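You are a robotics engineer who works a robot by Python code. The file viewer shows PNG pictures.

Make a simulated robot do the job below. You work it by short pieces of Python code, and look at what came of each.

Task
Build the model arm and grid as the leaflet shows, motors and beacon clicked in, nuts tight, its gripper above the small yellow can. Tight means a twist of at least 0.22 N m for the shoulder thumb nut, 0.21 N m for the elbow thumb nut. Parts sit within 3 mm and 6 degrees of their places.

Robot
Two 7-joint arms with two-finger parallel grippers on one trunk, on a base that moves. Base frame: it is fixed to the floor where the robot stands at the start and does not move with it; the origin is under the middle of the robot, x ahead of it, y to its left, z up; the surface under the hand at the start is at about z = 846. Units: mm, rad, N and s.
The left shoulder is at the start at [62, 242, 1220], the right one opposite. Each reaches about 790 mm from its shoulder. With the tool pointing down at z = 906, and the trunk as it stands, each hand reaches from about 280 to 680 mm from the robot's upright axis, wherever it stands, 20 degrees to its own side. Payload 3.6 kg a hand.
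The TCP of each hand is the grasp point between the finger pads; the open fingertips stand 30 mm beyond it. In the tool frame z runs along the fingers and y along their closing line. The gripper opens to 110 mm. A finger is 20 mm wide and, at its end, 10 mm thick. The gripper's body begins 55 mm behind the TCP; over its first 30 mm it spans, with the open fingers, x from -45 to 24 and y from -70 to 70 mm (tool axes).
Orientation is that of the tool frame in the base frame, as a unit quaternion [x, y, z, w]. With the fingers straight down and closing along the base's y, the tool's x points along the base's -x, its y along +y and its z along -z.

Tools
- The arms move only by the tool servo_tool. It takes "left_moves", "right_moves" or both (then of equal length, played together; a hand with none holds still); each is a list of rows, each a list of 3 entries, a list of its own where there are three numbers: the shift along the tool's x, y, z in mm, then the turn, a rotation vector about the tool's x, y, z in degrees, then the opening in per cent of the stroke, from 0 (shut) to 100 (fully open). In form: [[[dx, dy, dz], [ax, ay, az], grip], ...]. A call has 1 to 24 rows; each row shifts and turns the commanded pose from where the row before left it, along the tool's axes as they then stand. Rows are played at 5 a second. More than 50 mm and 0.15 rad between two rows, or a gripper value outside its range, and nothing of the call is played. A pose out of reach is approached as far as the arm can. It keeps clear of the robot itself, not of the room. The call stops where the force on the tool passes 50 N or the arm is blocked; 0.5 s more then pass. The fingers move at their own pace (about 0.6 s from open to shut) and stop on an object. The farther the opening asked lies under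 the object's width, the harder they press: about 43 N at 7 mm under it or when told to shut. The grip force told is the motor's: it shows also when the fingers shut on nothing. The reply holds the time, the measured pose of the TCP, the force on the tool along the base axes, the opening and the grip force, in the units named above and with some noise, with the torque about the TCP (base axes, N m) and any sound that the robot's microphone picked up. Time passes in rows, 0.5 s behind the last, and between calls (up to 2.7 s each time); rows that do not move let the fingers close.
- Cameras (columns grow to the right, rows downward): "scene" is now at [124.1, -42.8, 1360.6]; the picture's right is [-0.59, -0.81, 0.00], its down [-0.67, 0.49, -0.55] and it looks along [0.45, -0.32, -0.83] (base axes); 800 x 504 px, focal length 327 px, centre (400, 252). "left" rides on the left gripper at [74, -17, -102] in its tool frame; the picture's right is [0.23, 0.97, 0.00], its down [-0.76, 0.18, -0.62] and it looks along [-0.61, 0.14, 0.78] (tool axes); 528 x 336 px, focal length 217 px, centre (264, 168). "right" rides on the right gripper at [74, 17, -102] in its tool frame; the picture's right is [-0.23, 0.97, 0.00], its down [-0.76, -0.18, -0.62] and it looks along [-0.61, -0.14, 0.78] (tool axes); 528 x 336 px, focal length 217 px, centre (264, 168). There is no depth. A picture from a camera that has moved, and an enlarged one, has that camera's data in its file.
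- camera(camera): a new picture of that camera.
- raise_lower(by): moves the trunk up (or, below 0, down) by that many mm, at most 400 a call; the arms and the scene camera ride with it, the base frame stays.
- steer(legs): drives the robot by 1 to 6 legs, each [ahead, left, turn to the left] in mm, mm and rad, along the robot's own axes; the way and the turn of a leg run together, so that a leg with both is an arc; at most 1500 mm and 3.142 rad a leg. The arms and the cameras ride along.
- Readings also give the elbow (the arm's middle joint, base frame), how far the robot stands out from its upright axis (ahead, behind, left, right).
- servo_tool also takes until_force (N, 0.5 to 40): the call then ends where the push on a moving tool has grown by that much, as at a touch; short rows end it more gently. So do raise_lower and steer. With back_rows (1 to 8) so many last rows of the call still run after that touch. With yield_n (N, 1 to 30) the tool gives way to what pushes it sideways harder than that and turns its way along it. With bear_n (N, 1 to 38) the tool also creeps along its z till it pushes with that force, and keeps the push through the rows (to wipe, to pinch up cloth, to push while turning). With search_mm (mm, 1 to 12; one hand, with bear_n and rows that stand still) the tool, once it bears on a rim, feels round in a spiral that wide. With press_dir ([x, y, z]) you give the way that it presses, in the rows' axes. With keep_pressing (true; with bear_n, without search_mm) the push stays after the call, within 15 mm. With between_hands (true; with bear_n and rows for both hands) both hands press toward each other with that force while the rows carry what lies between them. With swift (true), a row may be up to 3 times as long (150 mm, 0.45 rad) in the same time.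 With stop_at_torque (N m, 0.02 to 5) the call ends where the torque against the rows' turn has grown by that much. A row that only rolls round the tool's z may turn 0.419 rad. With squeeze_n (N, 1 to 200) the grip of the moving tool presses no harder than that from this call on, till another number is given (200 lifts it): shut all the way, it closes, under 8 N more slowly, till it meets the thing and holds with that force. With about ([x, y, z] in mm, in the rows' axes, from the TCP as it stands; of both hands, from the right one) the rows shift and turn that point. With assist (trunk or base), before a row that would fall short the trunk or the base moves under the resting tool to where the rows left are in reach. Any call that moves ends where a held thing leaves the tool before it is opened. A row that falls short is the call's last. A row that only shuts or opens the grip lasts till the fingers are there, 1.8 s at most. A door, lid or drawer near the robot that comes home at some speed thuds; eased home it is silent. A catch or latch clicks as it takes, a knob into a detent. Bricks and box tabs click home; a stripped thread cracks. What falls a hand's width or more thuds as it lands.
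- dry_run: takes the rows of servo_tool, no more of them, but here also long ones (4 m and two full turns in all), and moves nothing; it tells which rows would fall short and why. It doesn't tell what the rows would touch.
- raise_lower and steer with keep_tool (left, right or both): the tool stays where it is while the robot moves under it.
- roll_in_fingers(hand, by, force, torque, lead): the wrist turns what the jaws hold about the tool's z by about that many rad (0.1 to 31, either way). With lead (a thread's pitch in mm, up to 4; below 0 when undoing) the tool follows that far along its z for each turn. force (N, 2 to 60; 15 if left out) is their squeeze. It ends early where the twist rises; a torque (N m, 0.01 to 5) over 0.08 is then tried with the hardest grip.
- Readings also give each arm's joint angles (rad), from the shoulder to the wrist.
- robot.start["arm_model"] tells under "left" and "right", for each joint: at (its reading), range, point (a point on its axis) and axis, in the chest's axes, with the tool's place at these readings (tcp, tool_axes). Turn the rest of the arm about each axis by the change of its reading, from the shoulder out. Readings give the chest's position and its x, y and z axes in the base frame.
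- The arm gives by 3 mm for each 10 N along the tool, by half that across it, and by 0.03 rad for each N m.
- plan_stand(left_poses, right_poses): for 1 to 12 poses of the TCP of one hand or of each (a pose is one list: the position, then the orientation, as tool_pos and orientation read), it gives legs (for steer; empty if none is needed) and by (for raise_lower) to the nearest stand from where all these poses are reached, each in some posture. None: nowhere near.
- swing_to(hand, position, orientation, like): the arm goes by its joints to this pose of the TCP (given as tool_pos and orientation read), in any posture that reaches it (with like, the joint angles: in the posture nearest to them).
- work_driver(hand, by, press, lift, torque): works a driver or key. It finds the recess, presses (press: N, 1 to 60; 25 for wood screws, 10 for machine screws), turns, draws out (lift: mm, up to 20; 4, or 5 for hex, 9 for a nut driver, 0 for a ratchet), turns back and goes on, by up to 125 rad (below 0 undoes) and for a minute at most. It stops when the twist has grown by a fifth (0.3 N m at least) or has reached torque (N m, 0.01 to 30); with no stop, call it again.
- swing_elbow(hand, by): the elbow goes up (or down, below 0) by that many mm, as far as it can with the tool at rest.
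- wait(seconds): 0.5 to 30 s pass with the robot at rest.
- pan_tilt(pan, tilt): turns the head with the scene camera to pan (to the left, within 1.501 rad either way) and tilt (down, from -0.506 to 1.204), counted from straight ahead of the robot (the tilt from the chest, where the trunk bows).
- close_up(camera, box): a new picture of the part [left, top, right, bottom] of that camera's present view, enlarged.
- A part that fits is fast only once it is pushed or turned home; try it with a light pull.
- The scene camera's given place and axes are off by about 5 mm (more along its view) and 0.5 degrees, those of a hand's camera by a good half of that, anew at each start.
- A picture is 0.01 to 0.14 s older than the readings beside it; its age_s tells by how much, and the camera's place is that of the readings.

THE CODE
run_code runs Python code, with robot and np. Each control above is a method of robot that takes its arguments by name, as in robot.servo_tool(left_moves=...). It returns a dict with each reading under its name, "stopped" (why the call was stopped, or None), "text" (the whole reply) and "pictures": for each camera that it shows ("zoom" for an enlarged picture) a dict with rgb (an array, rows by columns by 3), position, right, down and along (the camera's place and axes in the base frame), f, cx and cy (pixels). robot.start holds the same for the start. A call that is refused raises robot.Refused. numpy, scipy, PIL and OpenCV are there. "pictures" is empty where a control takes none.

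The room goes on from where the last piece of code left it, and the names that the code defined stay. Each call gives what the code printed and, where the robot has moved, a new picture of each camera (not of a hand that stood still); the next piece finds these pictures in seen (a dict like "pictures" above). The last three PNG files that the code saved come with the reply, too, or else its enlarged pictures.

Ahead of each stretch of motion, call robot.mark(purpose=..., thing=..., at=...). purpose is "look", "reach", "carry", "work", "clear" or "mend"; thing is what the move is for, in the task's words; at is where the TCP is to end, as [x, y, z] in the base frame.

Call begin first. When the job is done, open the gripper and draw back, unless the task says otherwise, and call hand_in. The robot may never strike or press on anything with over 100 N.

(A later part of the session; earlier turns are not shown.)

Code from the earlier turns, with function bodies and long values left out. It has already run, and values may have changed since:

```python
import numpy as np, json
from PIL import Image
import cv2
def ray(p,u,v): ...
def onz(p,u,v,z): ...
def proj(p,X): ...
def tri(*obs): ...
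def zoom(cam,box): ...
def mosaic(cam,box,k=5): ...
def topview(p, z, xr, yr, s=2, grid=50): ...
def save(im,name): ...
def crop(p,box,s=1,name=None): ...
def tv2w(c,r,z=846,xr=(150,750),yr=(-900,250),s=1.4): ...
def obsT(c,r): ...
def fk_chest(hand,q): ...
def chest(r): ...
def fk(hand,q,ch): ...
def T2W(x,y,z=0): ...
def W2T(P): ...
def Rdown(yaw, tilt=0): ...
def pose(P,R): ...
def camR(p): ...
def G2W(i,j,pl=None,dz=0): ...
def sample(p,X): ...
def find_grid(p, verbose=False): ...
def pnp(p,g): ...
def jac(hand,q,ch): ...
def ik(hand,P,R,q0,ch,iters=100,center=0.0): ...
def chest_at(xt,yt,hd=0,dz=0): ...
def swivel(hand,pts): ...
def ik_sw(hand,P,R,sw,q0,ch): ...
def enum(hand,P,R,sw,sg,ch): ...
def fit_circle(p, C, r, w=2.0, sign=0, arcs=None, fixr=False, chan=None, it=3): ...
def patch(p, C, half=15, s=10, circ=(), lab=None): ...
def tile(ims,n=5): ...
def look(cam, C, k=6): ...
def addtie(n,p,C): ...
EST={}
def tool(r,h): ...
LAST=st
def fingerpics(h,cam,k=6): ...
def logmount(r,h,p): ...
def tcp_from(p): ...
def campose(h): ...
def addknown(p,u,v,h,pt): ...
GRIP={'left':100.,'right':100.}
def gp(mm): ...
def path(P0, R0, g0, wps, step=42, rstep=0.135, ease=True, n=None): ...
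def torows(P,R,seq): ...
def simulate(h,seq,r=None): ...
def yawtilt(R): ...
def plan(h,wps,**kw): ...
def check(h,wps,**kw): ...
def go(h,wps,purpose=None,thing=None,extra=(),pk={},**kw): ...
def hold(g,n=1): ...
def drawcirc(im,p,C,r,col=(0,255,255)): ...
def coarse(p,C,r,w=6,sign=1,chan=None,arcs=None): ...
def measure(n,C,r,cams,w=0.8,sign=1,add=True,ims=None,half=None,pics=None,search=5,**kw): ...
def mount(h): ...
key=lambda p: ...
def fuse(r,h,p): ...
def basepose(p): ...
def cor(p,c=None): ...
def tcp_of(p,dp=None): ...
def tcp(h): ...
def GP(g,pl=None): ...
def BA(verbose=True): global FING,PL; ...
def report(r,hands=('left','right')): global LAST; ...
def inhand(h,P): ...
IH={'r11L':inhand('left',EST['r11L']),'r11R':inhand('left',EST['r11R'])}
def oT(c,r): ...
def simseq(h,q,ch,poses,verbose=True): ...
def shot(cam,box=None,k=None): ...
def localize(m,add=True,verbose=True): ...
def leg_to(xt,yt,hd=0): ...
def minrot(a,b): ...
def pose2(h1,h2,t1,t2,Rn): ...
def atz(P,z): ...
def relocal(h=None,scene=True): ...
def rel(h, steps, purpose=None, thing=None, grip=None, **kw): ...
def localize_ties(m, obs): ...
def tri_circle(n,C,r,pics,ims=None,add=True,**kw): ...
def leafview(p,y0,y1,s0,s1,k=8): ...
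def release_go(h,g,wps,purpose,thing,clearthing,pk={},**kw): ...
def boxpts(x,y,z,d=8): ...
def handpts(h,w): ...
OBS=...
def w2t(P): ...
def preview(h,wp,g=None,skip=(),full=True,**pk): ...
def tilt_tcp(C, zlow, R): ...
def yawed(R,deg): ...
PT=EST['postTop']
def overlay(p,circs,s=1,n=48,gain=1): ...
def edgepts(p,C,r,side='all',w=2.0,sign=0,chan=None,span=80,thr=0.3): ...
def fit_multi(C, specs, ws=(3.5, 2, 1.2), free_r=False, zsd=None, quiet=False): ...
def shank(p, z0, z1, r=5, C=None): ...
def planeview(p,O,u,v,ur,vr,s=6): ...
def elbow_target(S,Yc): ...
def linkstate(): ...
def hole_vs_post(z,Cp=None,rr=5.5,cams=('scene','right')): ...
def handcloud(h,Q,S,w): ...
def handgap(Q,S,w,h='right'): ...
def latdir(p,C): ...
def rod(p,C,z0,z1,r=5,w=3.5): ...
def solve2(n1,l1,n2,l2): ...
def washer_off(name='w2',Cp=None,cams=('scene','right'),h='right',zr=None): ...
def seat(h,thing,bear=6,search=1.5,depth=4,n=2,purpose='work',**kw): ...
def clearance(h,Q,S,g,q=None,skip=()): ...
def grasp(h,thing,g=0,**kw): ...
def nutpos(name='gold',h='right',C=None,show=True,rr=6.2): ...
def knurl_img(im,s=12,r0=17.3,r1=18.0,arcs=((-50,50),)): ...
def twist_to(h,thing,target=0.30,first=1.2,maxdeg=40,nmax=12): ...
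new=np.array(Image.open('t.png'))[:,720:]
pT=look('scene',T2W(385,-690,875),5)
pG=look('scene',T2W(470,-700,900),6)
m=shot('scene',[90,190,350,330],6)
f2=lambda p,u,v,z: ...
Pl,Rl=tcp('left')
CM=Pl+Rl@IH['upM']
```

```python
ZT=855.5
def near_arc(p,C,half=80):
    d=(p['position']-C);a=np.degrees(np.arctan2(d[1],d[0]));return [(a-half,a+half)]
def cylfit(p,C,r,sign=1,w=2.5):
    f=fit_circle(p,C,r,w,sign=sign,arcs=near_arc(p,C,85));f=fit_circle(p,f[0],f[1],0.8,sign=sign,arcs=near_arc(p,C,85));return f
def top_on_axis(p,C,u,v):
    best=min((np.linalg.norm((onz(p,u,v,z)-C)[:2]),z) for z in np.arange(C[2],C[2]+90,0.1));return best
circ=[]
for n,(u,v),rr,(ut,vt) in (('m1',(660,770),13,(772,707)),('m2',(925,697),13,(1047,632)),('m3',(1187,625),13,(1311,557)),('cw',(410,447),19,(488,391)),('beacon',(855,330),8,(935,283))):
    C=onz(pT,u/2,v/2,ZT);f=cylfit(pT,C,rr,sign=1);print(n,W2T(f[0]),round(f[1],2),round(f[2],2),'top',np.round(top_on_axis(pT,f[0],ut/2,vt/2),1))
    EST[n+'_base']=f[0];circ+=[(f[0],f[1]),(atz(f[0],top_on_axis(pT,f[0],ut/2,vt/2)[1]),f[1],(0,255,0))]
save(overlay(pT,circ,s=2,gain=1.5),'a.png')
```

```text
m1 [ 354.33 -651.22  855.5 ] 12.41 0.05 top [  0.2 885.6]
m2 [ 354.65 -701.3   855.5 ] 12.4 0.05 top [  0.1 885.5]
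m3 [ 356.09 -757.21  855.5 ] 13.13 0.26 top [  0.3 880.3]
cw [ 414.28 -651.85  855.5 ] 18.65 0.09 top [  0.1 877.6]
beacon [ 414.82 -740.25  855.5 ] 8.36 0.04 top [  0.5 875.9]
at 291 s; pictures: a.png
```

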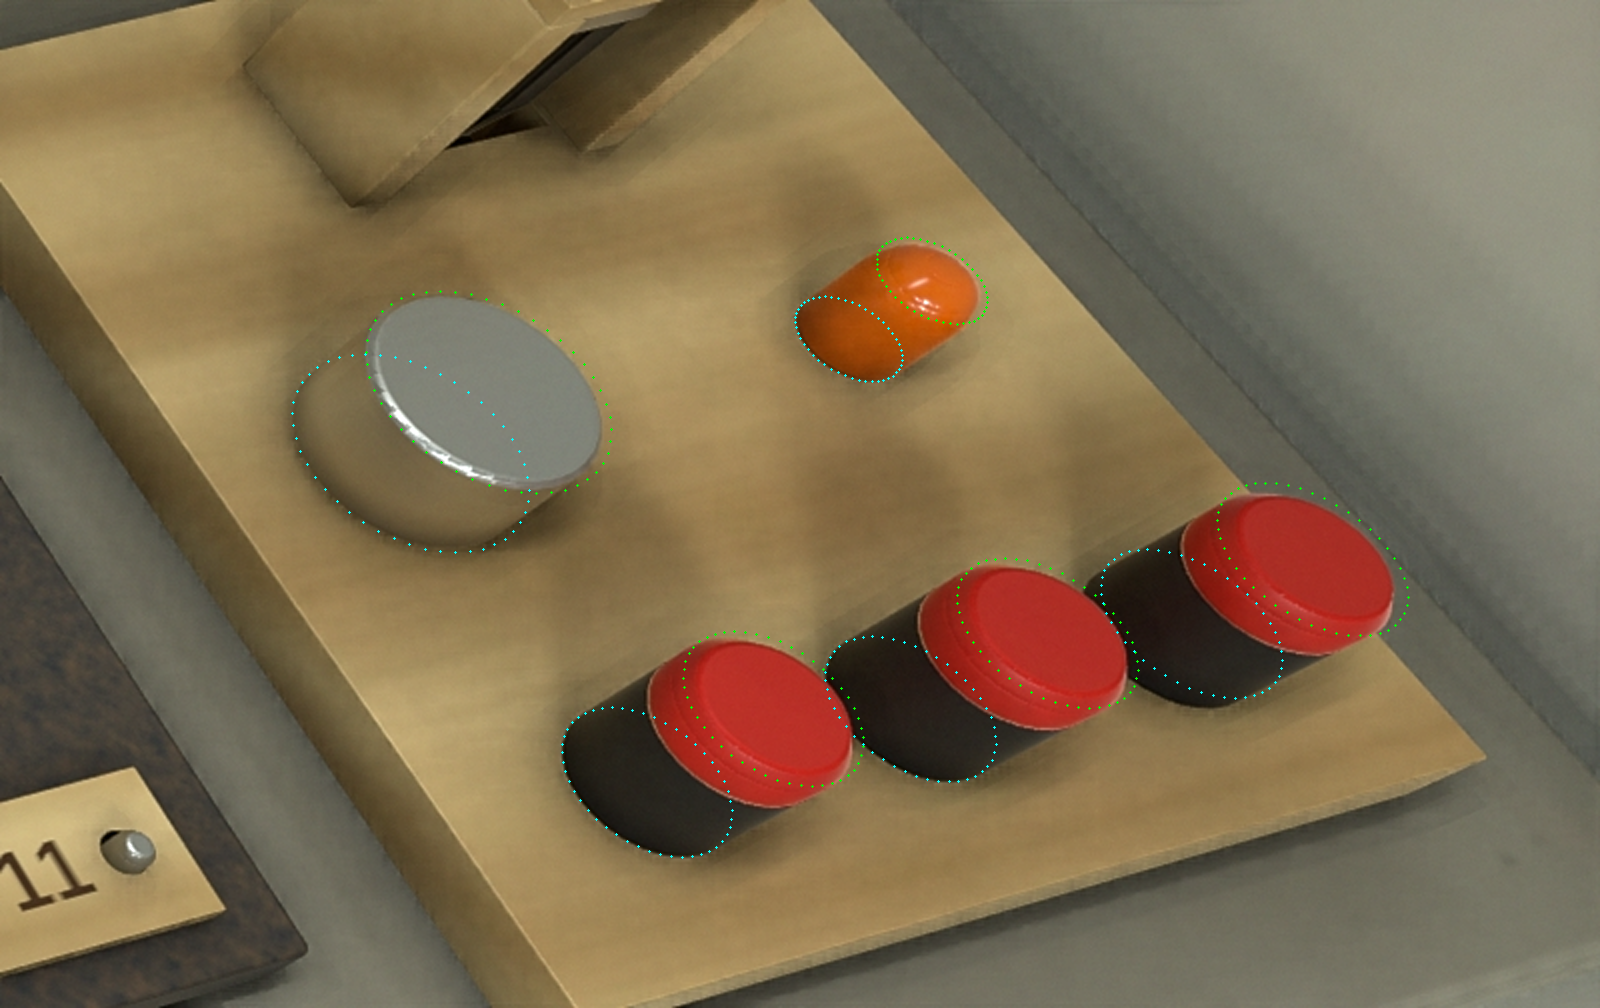

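```python
OBS.pop('gold');OBS['goldnut']=(588.6,-509.3,18,1039.5,1020)
OBS.update(m1=(354.3,-651.2,12.5,885.5),m2=(354.6,-701.3,12.5,885.5),m3=(355,-751.3,12.5,885.5),cw=(414.3,-651.9,18.3,877.6),beacon=(414.8,-740.3,8.2,879))
Cm=atz(EST['m1_base'],885.5);Rm=Rdown(90,0)
P,R=tcp('right')
wp=[(P+[0,0,36],None,gp(46),22),(T2W(420,-625,1030),Rdown(70,0),gp(42),80),(atz(Cm,960),Rm,gp(40),25),(atz(Cm,922),Rm,gp(40))]
preview('right',wp,g=gp(46))
seq=path(P,R,gp(46),wp);print([round(handgap(Q,S,46)) for Q,S,g in seq])
q=simulate('right',seq+[(atz(Cm,889),Rm,0)])[-1];print(q)
```

```text
[ 589. -509. 1078.] [ 1.82  1.05 -1.58  1.8   2.35 -2.05  1.4 ] 0.0 [ 362. -684. 1242.] 10 ('finger', 'goldnut')
[ 575. -519. 1087.] [ 1.83  1.1  -1.57  1.85  2.38 -2.08  1.32] 0.0 [ 348. -692. 1243.] 17 ('finger', 'goldnut')
[ 556. -531. 1080.] [ 1.8   1.18 -1.54  1.92  2.37 -2.08  1.18] 0.0 [ 329. -704. 1237.] 16 ('finger', 'goldnut')
[ 538. -544. 1074.] [ 1.77  1.25 -1.52  1.98  2.35 -2.08  1.04] 0.0 [ 308. -714. 1231.] 28 ('finger', 'link0')
[ 519. -557. 1067.] [ 1.74  1.33 -1.5   2.04  2.34 -2.07  0.89] 0.0 [ 286. -723. 1226.] 33 ('elbow', 'right wall')
[ 501. -569. 1060.] [ 1.71  1.4  -1.48  2.1   2.31 -2.05  0.72] 0.0 [ 263. -730. 1223.] 26 ('elbow', 'right wall')
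[ 482. -582. 1053.] [ 1.68  1.48 -1.48  2.15  2.29 -2.02  0.55] 0.0 [ 239. -735. 1221.] 21 ('elbow', 'right wall')
[ 465. -594. 1046.] [ 1.66  1.56 -1.48  2.19  2.26 -1.99  0.36] 0.0 [ 215. -739. 1221.] 17 ('elbow', 'right wall')
[ 448. -605. 1038.] [ 1.64  1.63 -1.49  2.22  2.23 -1.95  0.18] 0.0 [ 193. -740. 1221.] 16 ('elbow', 'right wall')
[ 433. -614. 1030.] [ 1.63  1.7  -1.51  2.25  2.19 -1.9  -0.01] 0.0 [ 172. -740. 1222.] 16 ('elbow', 'right wall')
[ 409. -628. 1014.] [ 1.62  1.8  -1.57  2.29  2.12 -1.83 -0.23] 0.0 [ 141. -737. 1222.] 19 ('elbow', 'right wall')
[ 382. -640.  990.] [ 1.62  1.89 -1.67  2.32  2.   -1.72 -0.47] 0.0 [ 111. -732. 1222.] 24 ('elbow', 'right wall')
[ 360. -649.  964.] [ 1.62  1.96 -1.78  2.33  1.88 -1.62 -0.69] 0.0 [  89. -726. 1220.] 30 ('elbow', 'right wall')
[ 354. -651.  936.] [ 1.62  1.96 -1.89  2.31  1.77 -1.51 -0.75] 0.0 [  90. -726. 1217.] 22 ('finger', 'm1')
[ 354. -651.  922.] [ 1.62  1.94 -1.94  2.29  1.72 -1.46 -0.76] 0.0 [  95. -728. 1215.] 10 ('finger', 'm1')
15 every row is in reach
[63, 73, 75, 79, 85, 96, 117, 142, 169, 189, 208, 216, 226, 230, 230]
(array([ 1.62,  1.89, -2.06,  2.24,  1.6 , -1.33, -0.77]), np.float64(0.011806618530252277), array([ 109.51, -731.36, 1211.04]), np.float64(71.68188691654677))
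at 291 s; pictures: scene
```

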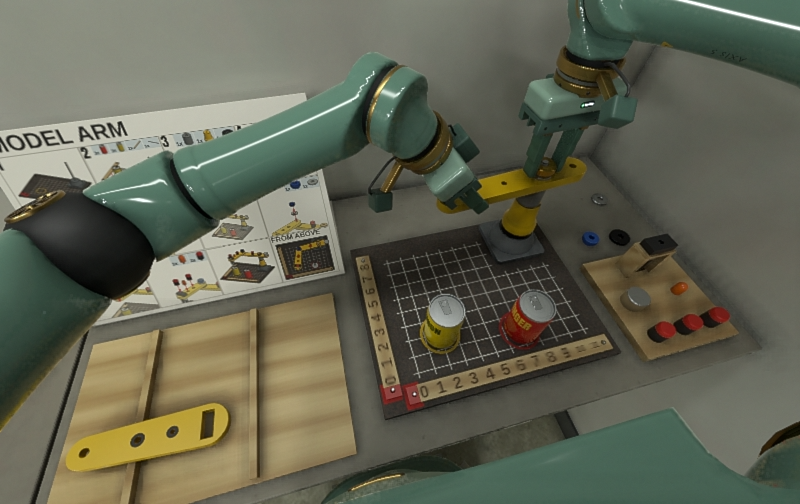

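```python
wp[0]=(P+[0,0,42],None,gp(46),22)
r=release_go('right',gp(46),wp,'reach','motor','gold thumb nut',squeeze_n=200)
print(r['left_force'],r['left_wrist_torque'])
relocal('right')
pR=look('right',Cm,4);pS=look('scene',Cm,6)
save(overlay(pR,[(Cm,10.3),(EST['m1_base'],12.4)],s=2,gain=1.5),'a.png')
```

```text
right T [ 354.68 -650.56  921.39] read-fk [-0.33 -0.8   0.15] ytr (89.56, -0.02, -0.15) F [-0.8, 0.2, -0.8] M [0.01, 0.0, 0.0] w 40.2 0.0
   q [ 1.67  1.94 -1.98  2.29  1.71 -1.48 -0.75] elbow [  95. -726. 1212.] sw 77
t 295.8 out [511.0, 313.0, 298.0, 609.0] chest z 1222.7
   off aim [ 0.35  0.66 -0.61] [-0.04 -0.14 -0.44]
[1.1, -1.6, -1.2] [0.13, -0.09, 0.04]
scene 69 pts; dp [ 0.46 -0.28 -0.01] [-0.02 -0.03  0.01] rms 0.23
right grid points 0
at 296 s; pictures: scene, right, a.png
```

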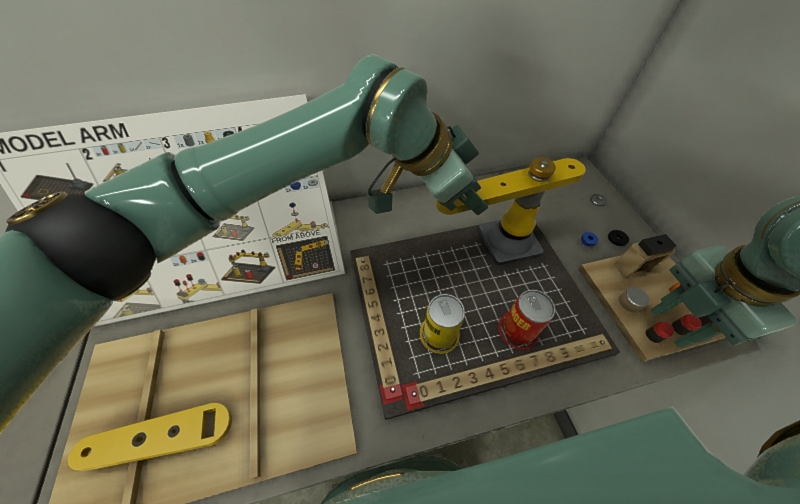

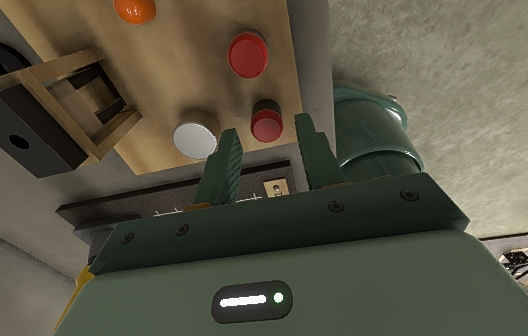

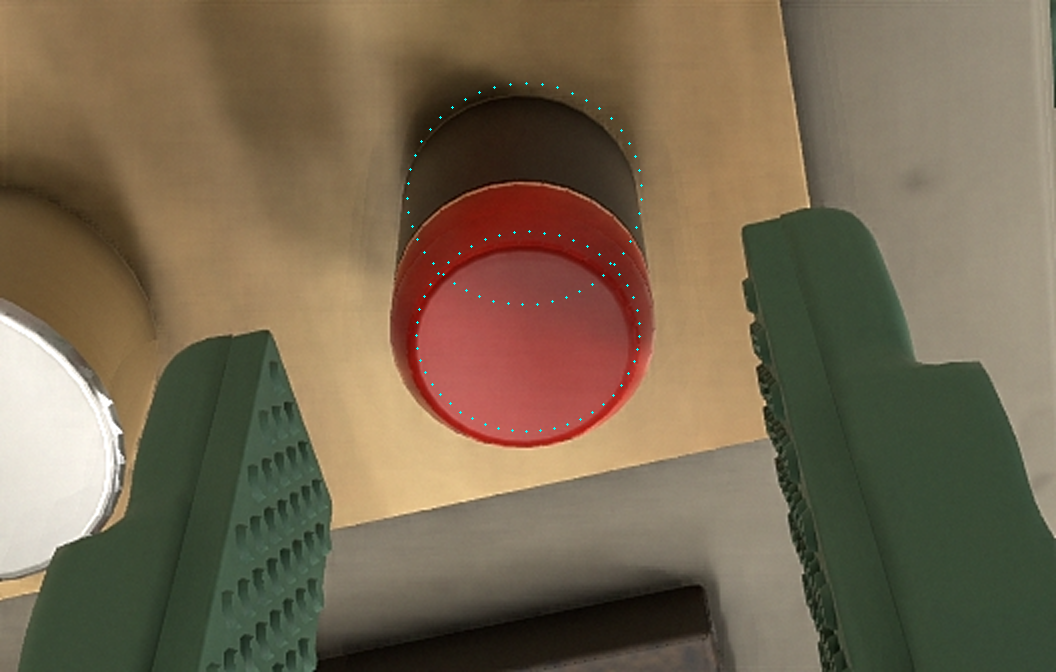

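```python
RED=[1,-1,0]
def topfit(n,C,r,pics,ims=None,sign=0,chan=None,arcs=None,w=1.2,search=0):
    o=[]
    for p in pics:
        C1=coarse(p,C,r,search,sign or 1,chan,arcs) if search else C
        f=fit_circle(p,C1,r,w,sign=sign,chan=chan,arcs=arcs);o.append((p,*f))
        if ims is not None: ims.append(patch(p,f[0],r*1.6,120/(r*1.6),[(f[0],f[1])],n+' '+p['cam']))
    Ct,res_=tri(*[(p,*proj(p,Cf)) for p,Cf,rf,e in o]);print(n,[ (W2T(x[1])[:2],round(x[2],2),round(x[3],2)) for x in o],'tri',W2T(Ct),np.round(res_,2));return Ct
ims=[]
pR=look('right',Cm,6);C1=onz(pR,*proj(pR,Cm+T2W(0.4,1.6)),885.5)
fR=fit_circle(pR,C1,9.9,0.7,sign=-1);print(W2T(fR[0]),fR[1:]);ims.append(patch(pR,fR[0],18,10,[(fR[0],fR[1])]))
fS=fit_circle(pS,Cm,10,0.9,sign=0);print(W2T(fS[0]),fS[1:]);ims.append(patch(pS,fS[0],18,10,[(fS[0],fS[1])]))
print('tri',W2T(tri((pR,*proj(pR,fR[0])),(pS,*proj(pS,fS[0])))[0]))
Cc=T2W(414.3,-651.9,877.6);Ccw=topfit('cw',Cc+T2W(0.3,1),17.2,[look('right',Cc,5),look('scene',Cc)],ims,sign=-1,w=1.5)
Ch=onz(pG,930/2,336/2,936);print(W2T(Ch))
pH=look('right',Ch,3);save(overlay(pH,[(Ch,4.4)],s=2,gain=2.2),'a.png')
save(tile(ims,4),'t.png')
```

```text
[ 355.14 -649.91  885.5 ] (np.float64(9.883396122561484), 0.002934009756414113)
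[ 354.38 -651.46  885.5 ] (np.float64(10.728433757400364), 0.09940125337036143)
tri [ 354.6  -650.52  886.53]
cw [(array([ 415.69, -648.97]), np.float64(16.6), 0.05), (array([ 414.87, -651.54]), np.float64(16.97), 0.16)] tri [ 414.51 -649.94  879.45] [0.21 0.21]
[ 473.5  -696.87  936.  ]
at 296 s; pictures: a.png, t.png
```

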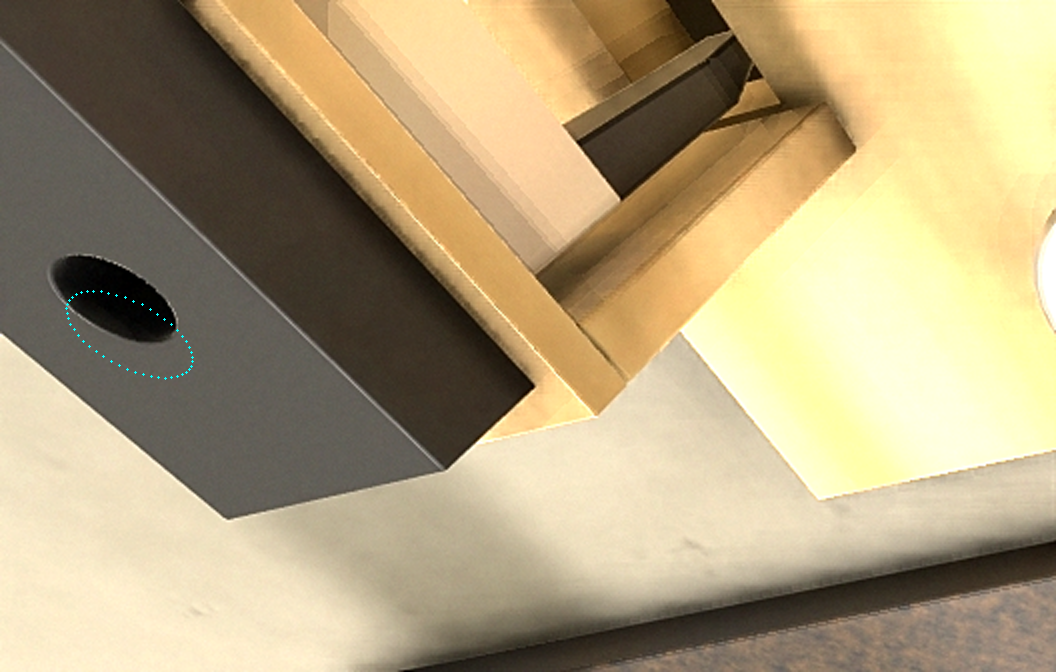

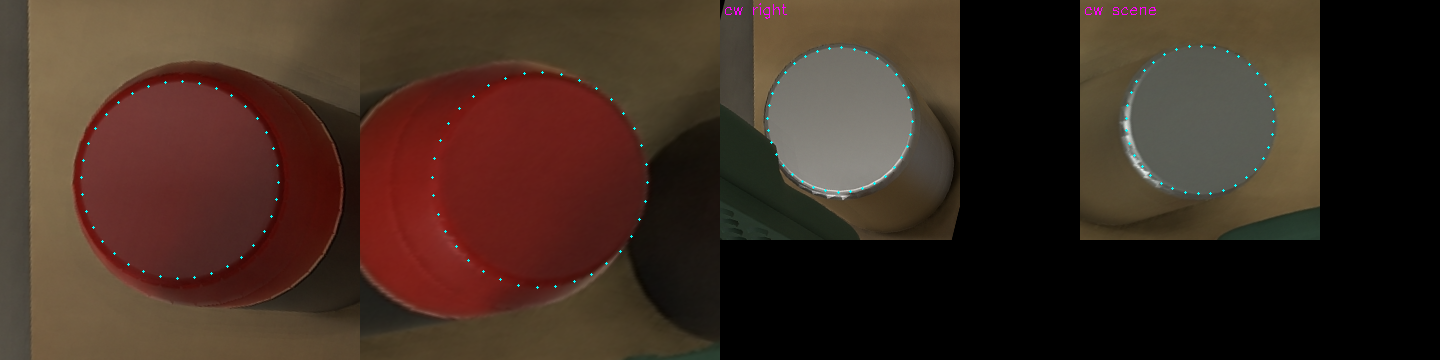

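```python
EST['cw']=T2W(414.4,-650.6,879);ZT=856.7
Cm=T2W(354.7,-650.4,886.6)
r=go('right',[(atz(Cm,891),Rm,gp(34))],'reach','motor',pk=dict(n=4))
def motor_inhand(h='right',C=None,ims=None):
    pR=look(h,C,5);C1=coarse(pR,C,9.9,3,-1,None,None);f=fit_circle(pR,C1,9.9,0.6,sign=-1)
    if ims is not None: ims.append(patch(pR,f[0],25,10,[(f[0],f[1])]))
    print('motor top',W2T(f[0]),round(f[1],2),round(f[2],2),'in hand',inhand(h,f[0]));return f[0]
ims=[];C=motor_inhand('right',Cm,ims);save(tile(ims),'t.png')
```

```text
right T [ 353.83 -650.5   890.99] read-fk [-0.   -0.1   0.25] ytr (90.02, 0.0, 0.2) F [-0.9, 0.3, 0.9] M [-0.02, -0.02, 0.01] w 33.9 0.1
   q [ 1.68  1.9  -2.1   2.24  1.61 -1.37 -0.77] elbow [ 107. -730. 1209.] sw 73
t 297.2 out [511.0, 313.0, 298.0, 613.0] chest z 1222.8
   off aim [-0.87 -0.1  -0.01] [0.03 0.2  0.02]
motor top [ 354.27 -651.26  886.6 ] 9.77 0.0 in hand [ 0.75 -0.46  4.39]
at 297 s; pictures: scene, right, t.png
```

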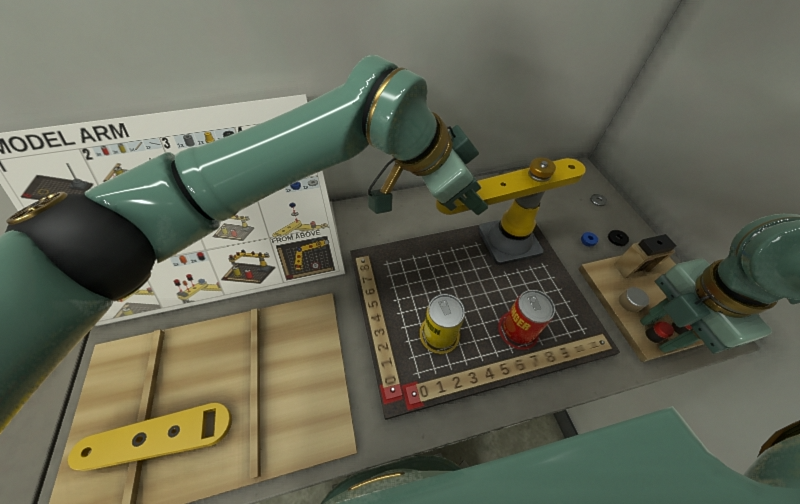

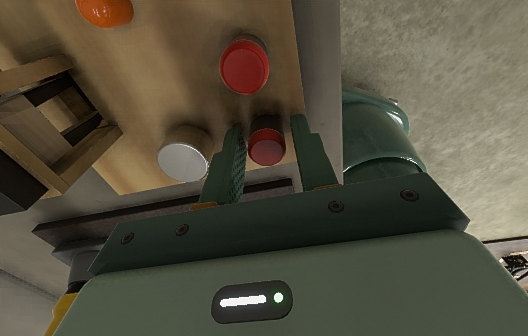

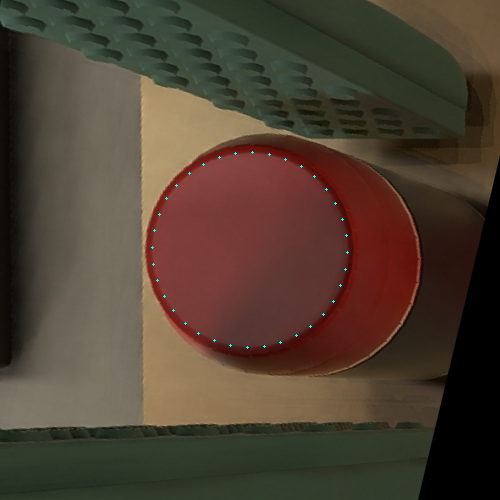

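```python
r=grasp('right','motor')
ims=[];C=motor_inhand('right',Cm,ims);IH['motor']=inhand('right',C)
CM=measure('upM',T2W(582.6,-446.8,1019.7),4.4,['scene'],add=False,search=3)[0][1]
P,R=tcp('right');Rq=Rdown(92,0);Q=atz(CM,1019.7+21+30)-Rq@IH['motor']
wp=[(P+[0,0,60],None,0,35),(T2W(500,-520,1085),Rq,0,80),(Q+T2W(-6,-6,14),Rq,0,14),(Q,Rq,0)]
OBS.pop('m1')
preview('right',wp,g=gp(25));seq=path(P,R,0,wp);print([round(handgap(a,b,25)) for a,b,g in seq],round(handgap(Q-[0,0,21],Rq,40)))
```

```text
right_mean force : [-0.04, -0.52, 1.08]
right T [ 353.73 -649.08  891.24] read-fk [ 0.36 -0.02  0.62] ytr (90.02, 0.03, 0.14) F [-0.3, -1.2, 1.7] M [-0.05, 0.0, 0.01] w 23.7 43.2
   q [ 1.68  1.9  -2.1   2.24  1.6  -1.37 -0.77] elbow [ 105. -729. 1206.] sw 73
t 297.8 out [511.0, 313.0, 298.0, 613.0] chest z 1222.8
motor top [ 353.71 -649.67  886.6 ] 9.8 0.05 in hand [0.6  0.01 4.64]
upM scene [ 582.44 -446.61 1019.7 ] r 4.41 e 0.05
[ 354. -649.  914.] [ 1.68  1.93 -2.02  2.28  1.69 -1.46 -0.75] 0.0 [  96. -727. 1209.] 26 ('finger', 'cw')
[ 362. -642.  954.] [ 1.69  1.94 -1.87  2.33  1.84 -1.62 -0.68] 0.0 [  94. -727. 1212.] 29 ('elbow', 'right wall')
[ 386. -621.  981.] [ 1.69  1.85 -1.77  2.35  1.96 -1.72 -0.54] 0.0 [ 124. -734. 1215.] 22 ('elbow', 'right wall')
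[ 412. -598. 1004.] [ 1.7   1.73 -1.69  2.34  2.07 -1.81 -0.4 ] 0.0 [ 160. -739. 1217.] 17 ('elbow', 'right wall')
[ 438. -575. 1028.] [ 1.72  1.61 -1.62  2.31  2.18 -1.9  -0.27] 0.0 [ 200. -739. 1220.] 17 ('elbow', 'right wall')
[ 464. -552. 1051.] [ 1.76  1.48 -1.57  2.26  2.28 -1.99 -0.16] 0.0 [ 240. -734. 1225.] 22 ('elbow', 'right wall')
[ 492. -527. 1071.] [ 1.8   1.34 -1.55  2.19  2.35 -2.04 -0.07] 0.0 [ 281. -724. 1232.] 32 ('elbow', 'right wall')
[ 522. -501. 1084.] [ 1.82  1.2  -1.55  2.09  2.39 -2.07 -0.01] 0.0 [ 321. -707. 1240.] 41 ('finger', 'goldnut')
[ 553. -473. 1088.] [ 1.82  1.06 -1.55  1.98  2.38 -2.06  0.02] 0.0 [ 358. -685. 1245.] 26 ('finger', 'goldnut')
[ 576. -452. 1087.] [ 1.81  0.96 -1.55  1.89  2.37 -2.05  0.02] 0.0 [ 383. -666. 1247.] 34 ('finger', 'goldnut')
[ 582. -446. 1075.] [ 1.78  0.94 -1.55  1.87  2.33 -2.02  0.01] 0.0 [ 390. -661. 1241.] 26 ('finger', 'link10')
11 every row is in reach
[229, 219, 189, 162, 137, 114, 94, 76, 57, 40, 29] 16
at 298 s; pictures: scene, right, 1918_zoom.png, 1922_zoom.png
```

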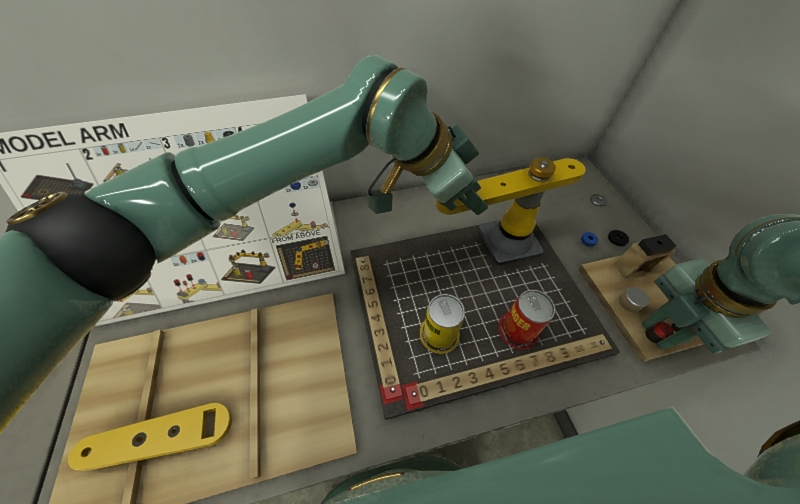

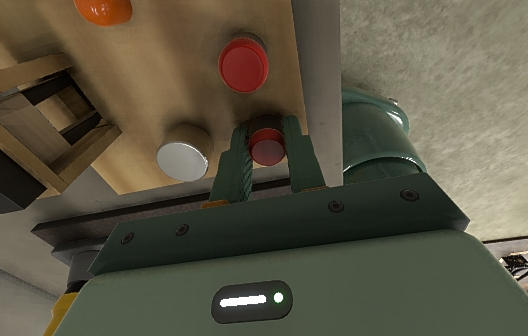

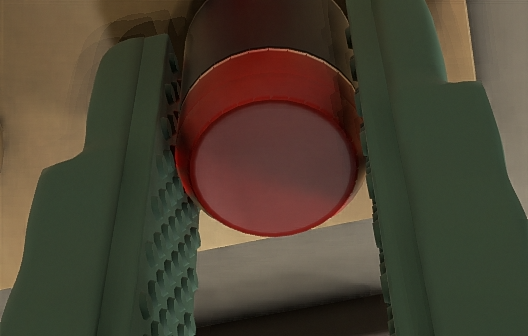

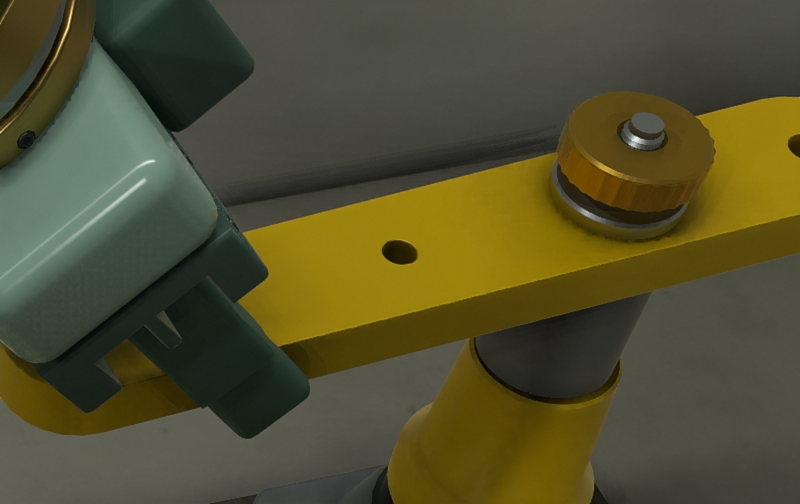

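```python
def drawhand(p,h,s=2,gain=1.4):
    im=overlay(p,[],s=s,gain=gain);Q,S=tcp(h)
    for pts,r_,n in handpts(h,LAST[h+'_gripper_width']):
        if n in('body','shell'):
            lo,hi=pts.min(0),pts.max(0);c=np.array([[x,y,z] for x in(lo[0],hi[0]) for y in(lo[1],hi[1]) for z in(lo[2],hi[2])]);uv=proj(p,Q+c@S.T)*s
            for i in range(8):
                for j in range(i):
                    if bin(i^j).count('1')==1: cv2.line(im,tuple(int(v) for v in uv[i]),tuple(int(v) for v in uv[j]),(0,255,255) if n=='body' else (255,0,255),1)
        elif r_>0:
            for x in pts:
                X=Q+S@x;u,v=proj(p,X)*s;cv2.circle(im,(int(u),int(v)),int(r_*p['f']*s/((X-p['position'])@p['along'])),(255,255,0),1)
    return im
Pl,Rl=tcp('left');p=look('scene',Pl-90*Rl[:,2],4);save(drawhand(p,'left'),'a.png')
P,R=tcp('right');p=look('scene',P-90*R[:,2],3);save(drawhand(p,'right'),'b.png')
```

```text
at 298 s; pictures: a.png, b.png
```

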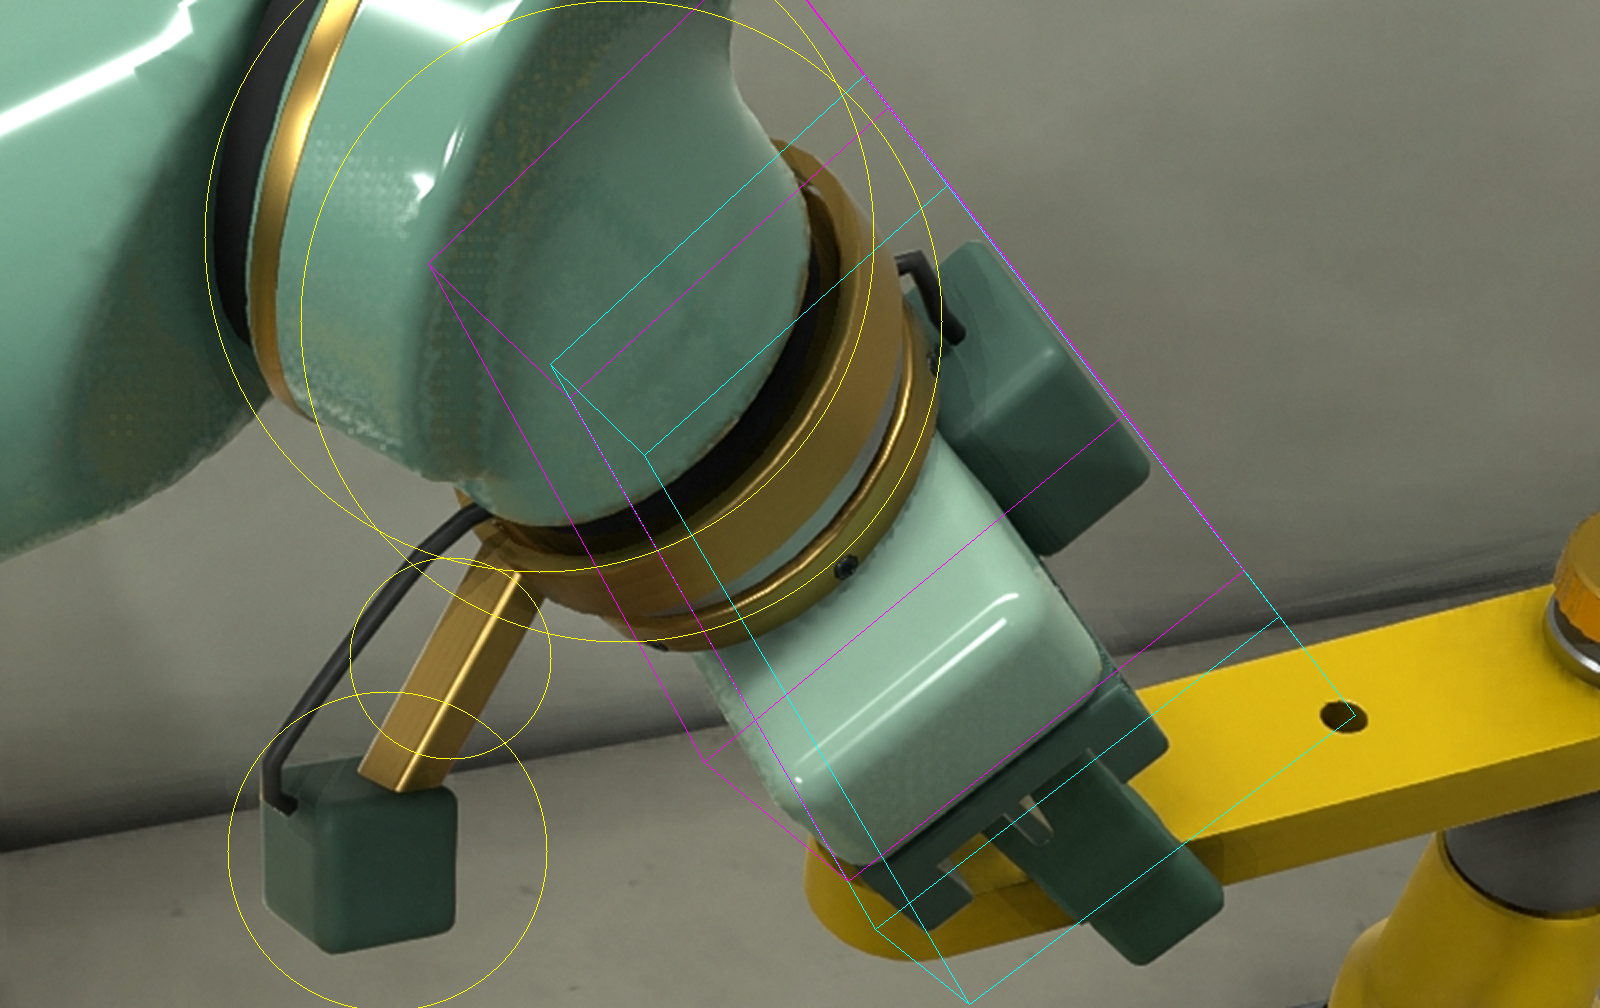

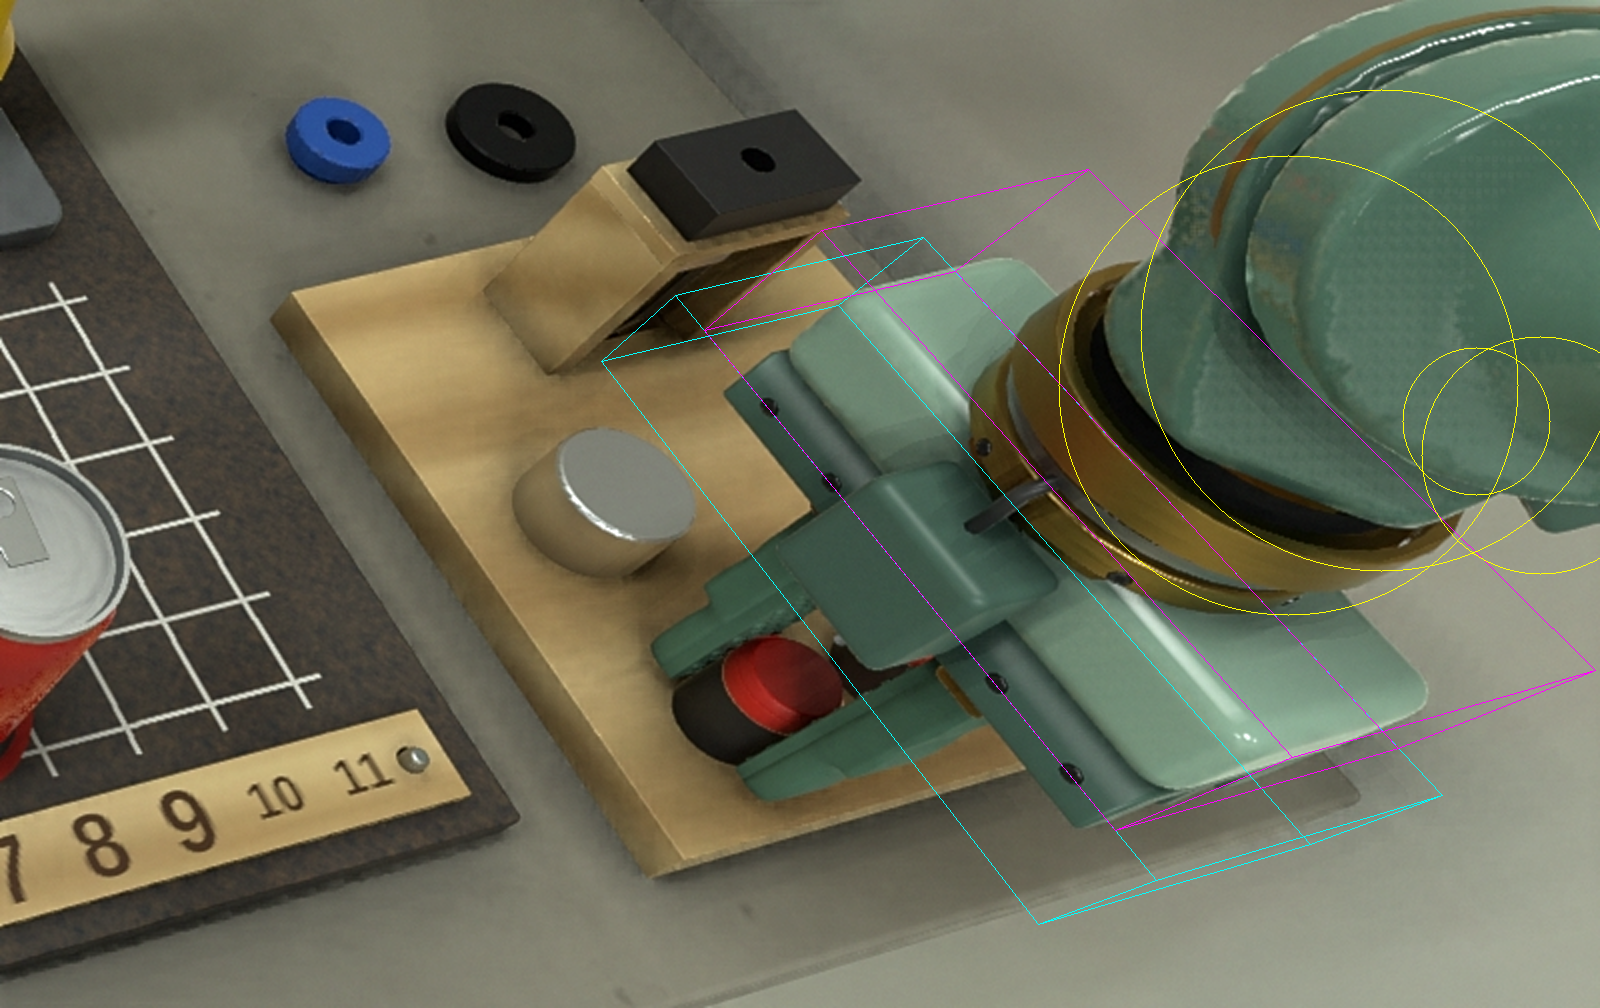

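```python
r=go('right',wp,'carry','motor')
relocal('right')
P,R=tcp('right');C=P+R@IH['motor'];print('top',W2T(C),'hole',W2T(CM))
pS=look('scene',C-[0,0,30],6);pR=look('right',C-[0,0,35],4);pL=look('left',C-[0,0,40],4)
cs=[(C,9.9),(C-[0,0,30],12.4),(CM,4.4,(255,0,0))]
a=overlay(pS,cs,s=3,gain=1.8);save(a[250:1250,700:1700],'a.png');save(overlay(pR,cs,s=2,gain=1.5),'b.png');save(overlay(pL,cs,s=3,gain=1.8),'c.png')
```

```text
right T [ 584.03 -445.28 1076.42] read-fk [1.7  0.09 0.67] ytr (92.06, 0.12, -0.23) F [0.9, 1.2, -0.7] M [-0.03, -0.02, 0.01] w 23.7 43.6
   q [ 1.79  0.93 -1.54  1.87  2.33 -2.03  0.01] elbow [ 391. -659. 1240.] sw 91
t 300.6 out [521.0, 313.0, 298.0, 541.0] chest z 1219.3
   off aim [1.61 0.73 1.08] [ 0.09 -0.24  0.06]
scene 70 pts; dp [ 0.42 -0.39  0.17] [-0.03 -0.02  0.01] rms 0.24
right 36 pts; dp [ 0.09  0.22 -0.03] [-0.03 -0.   -0.02] rms 0.27
top [ 584.02 -445.65 1071.98] hole [ 582.44 -446.61 1019.7 ]
at 301 s; pictures: scene, right, a.png, b.png, c.png
```

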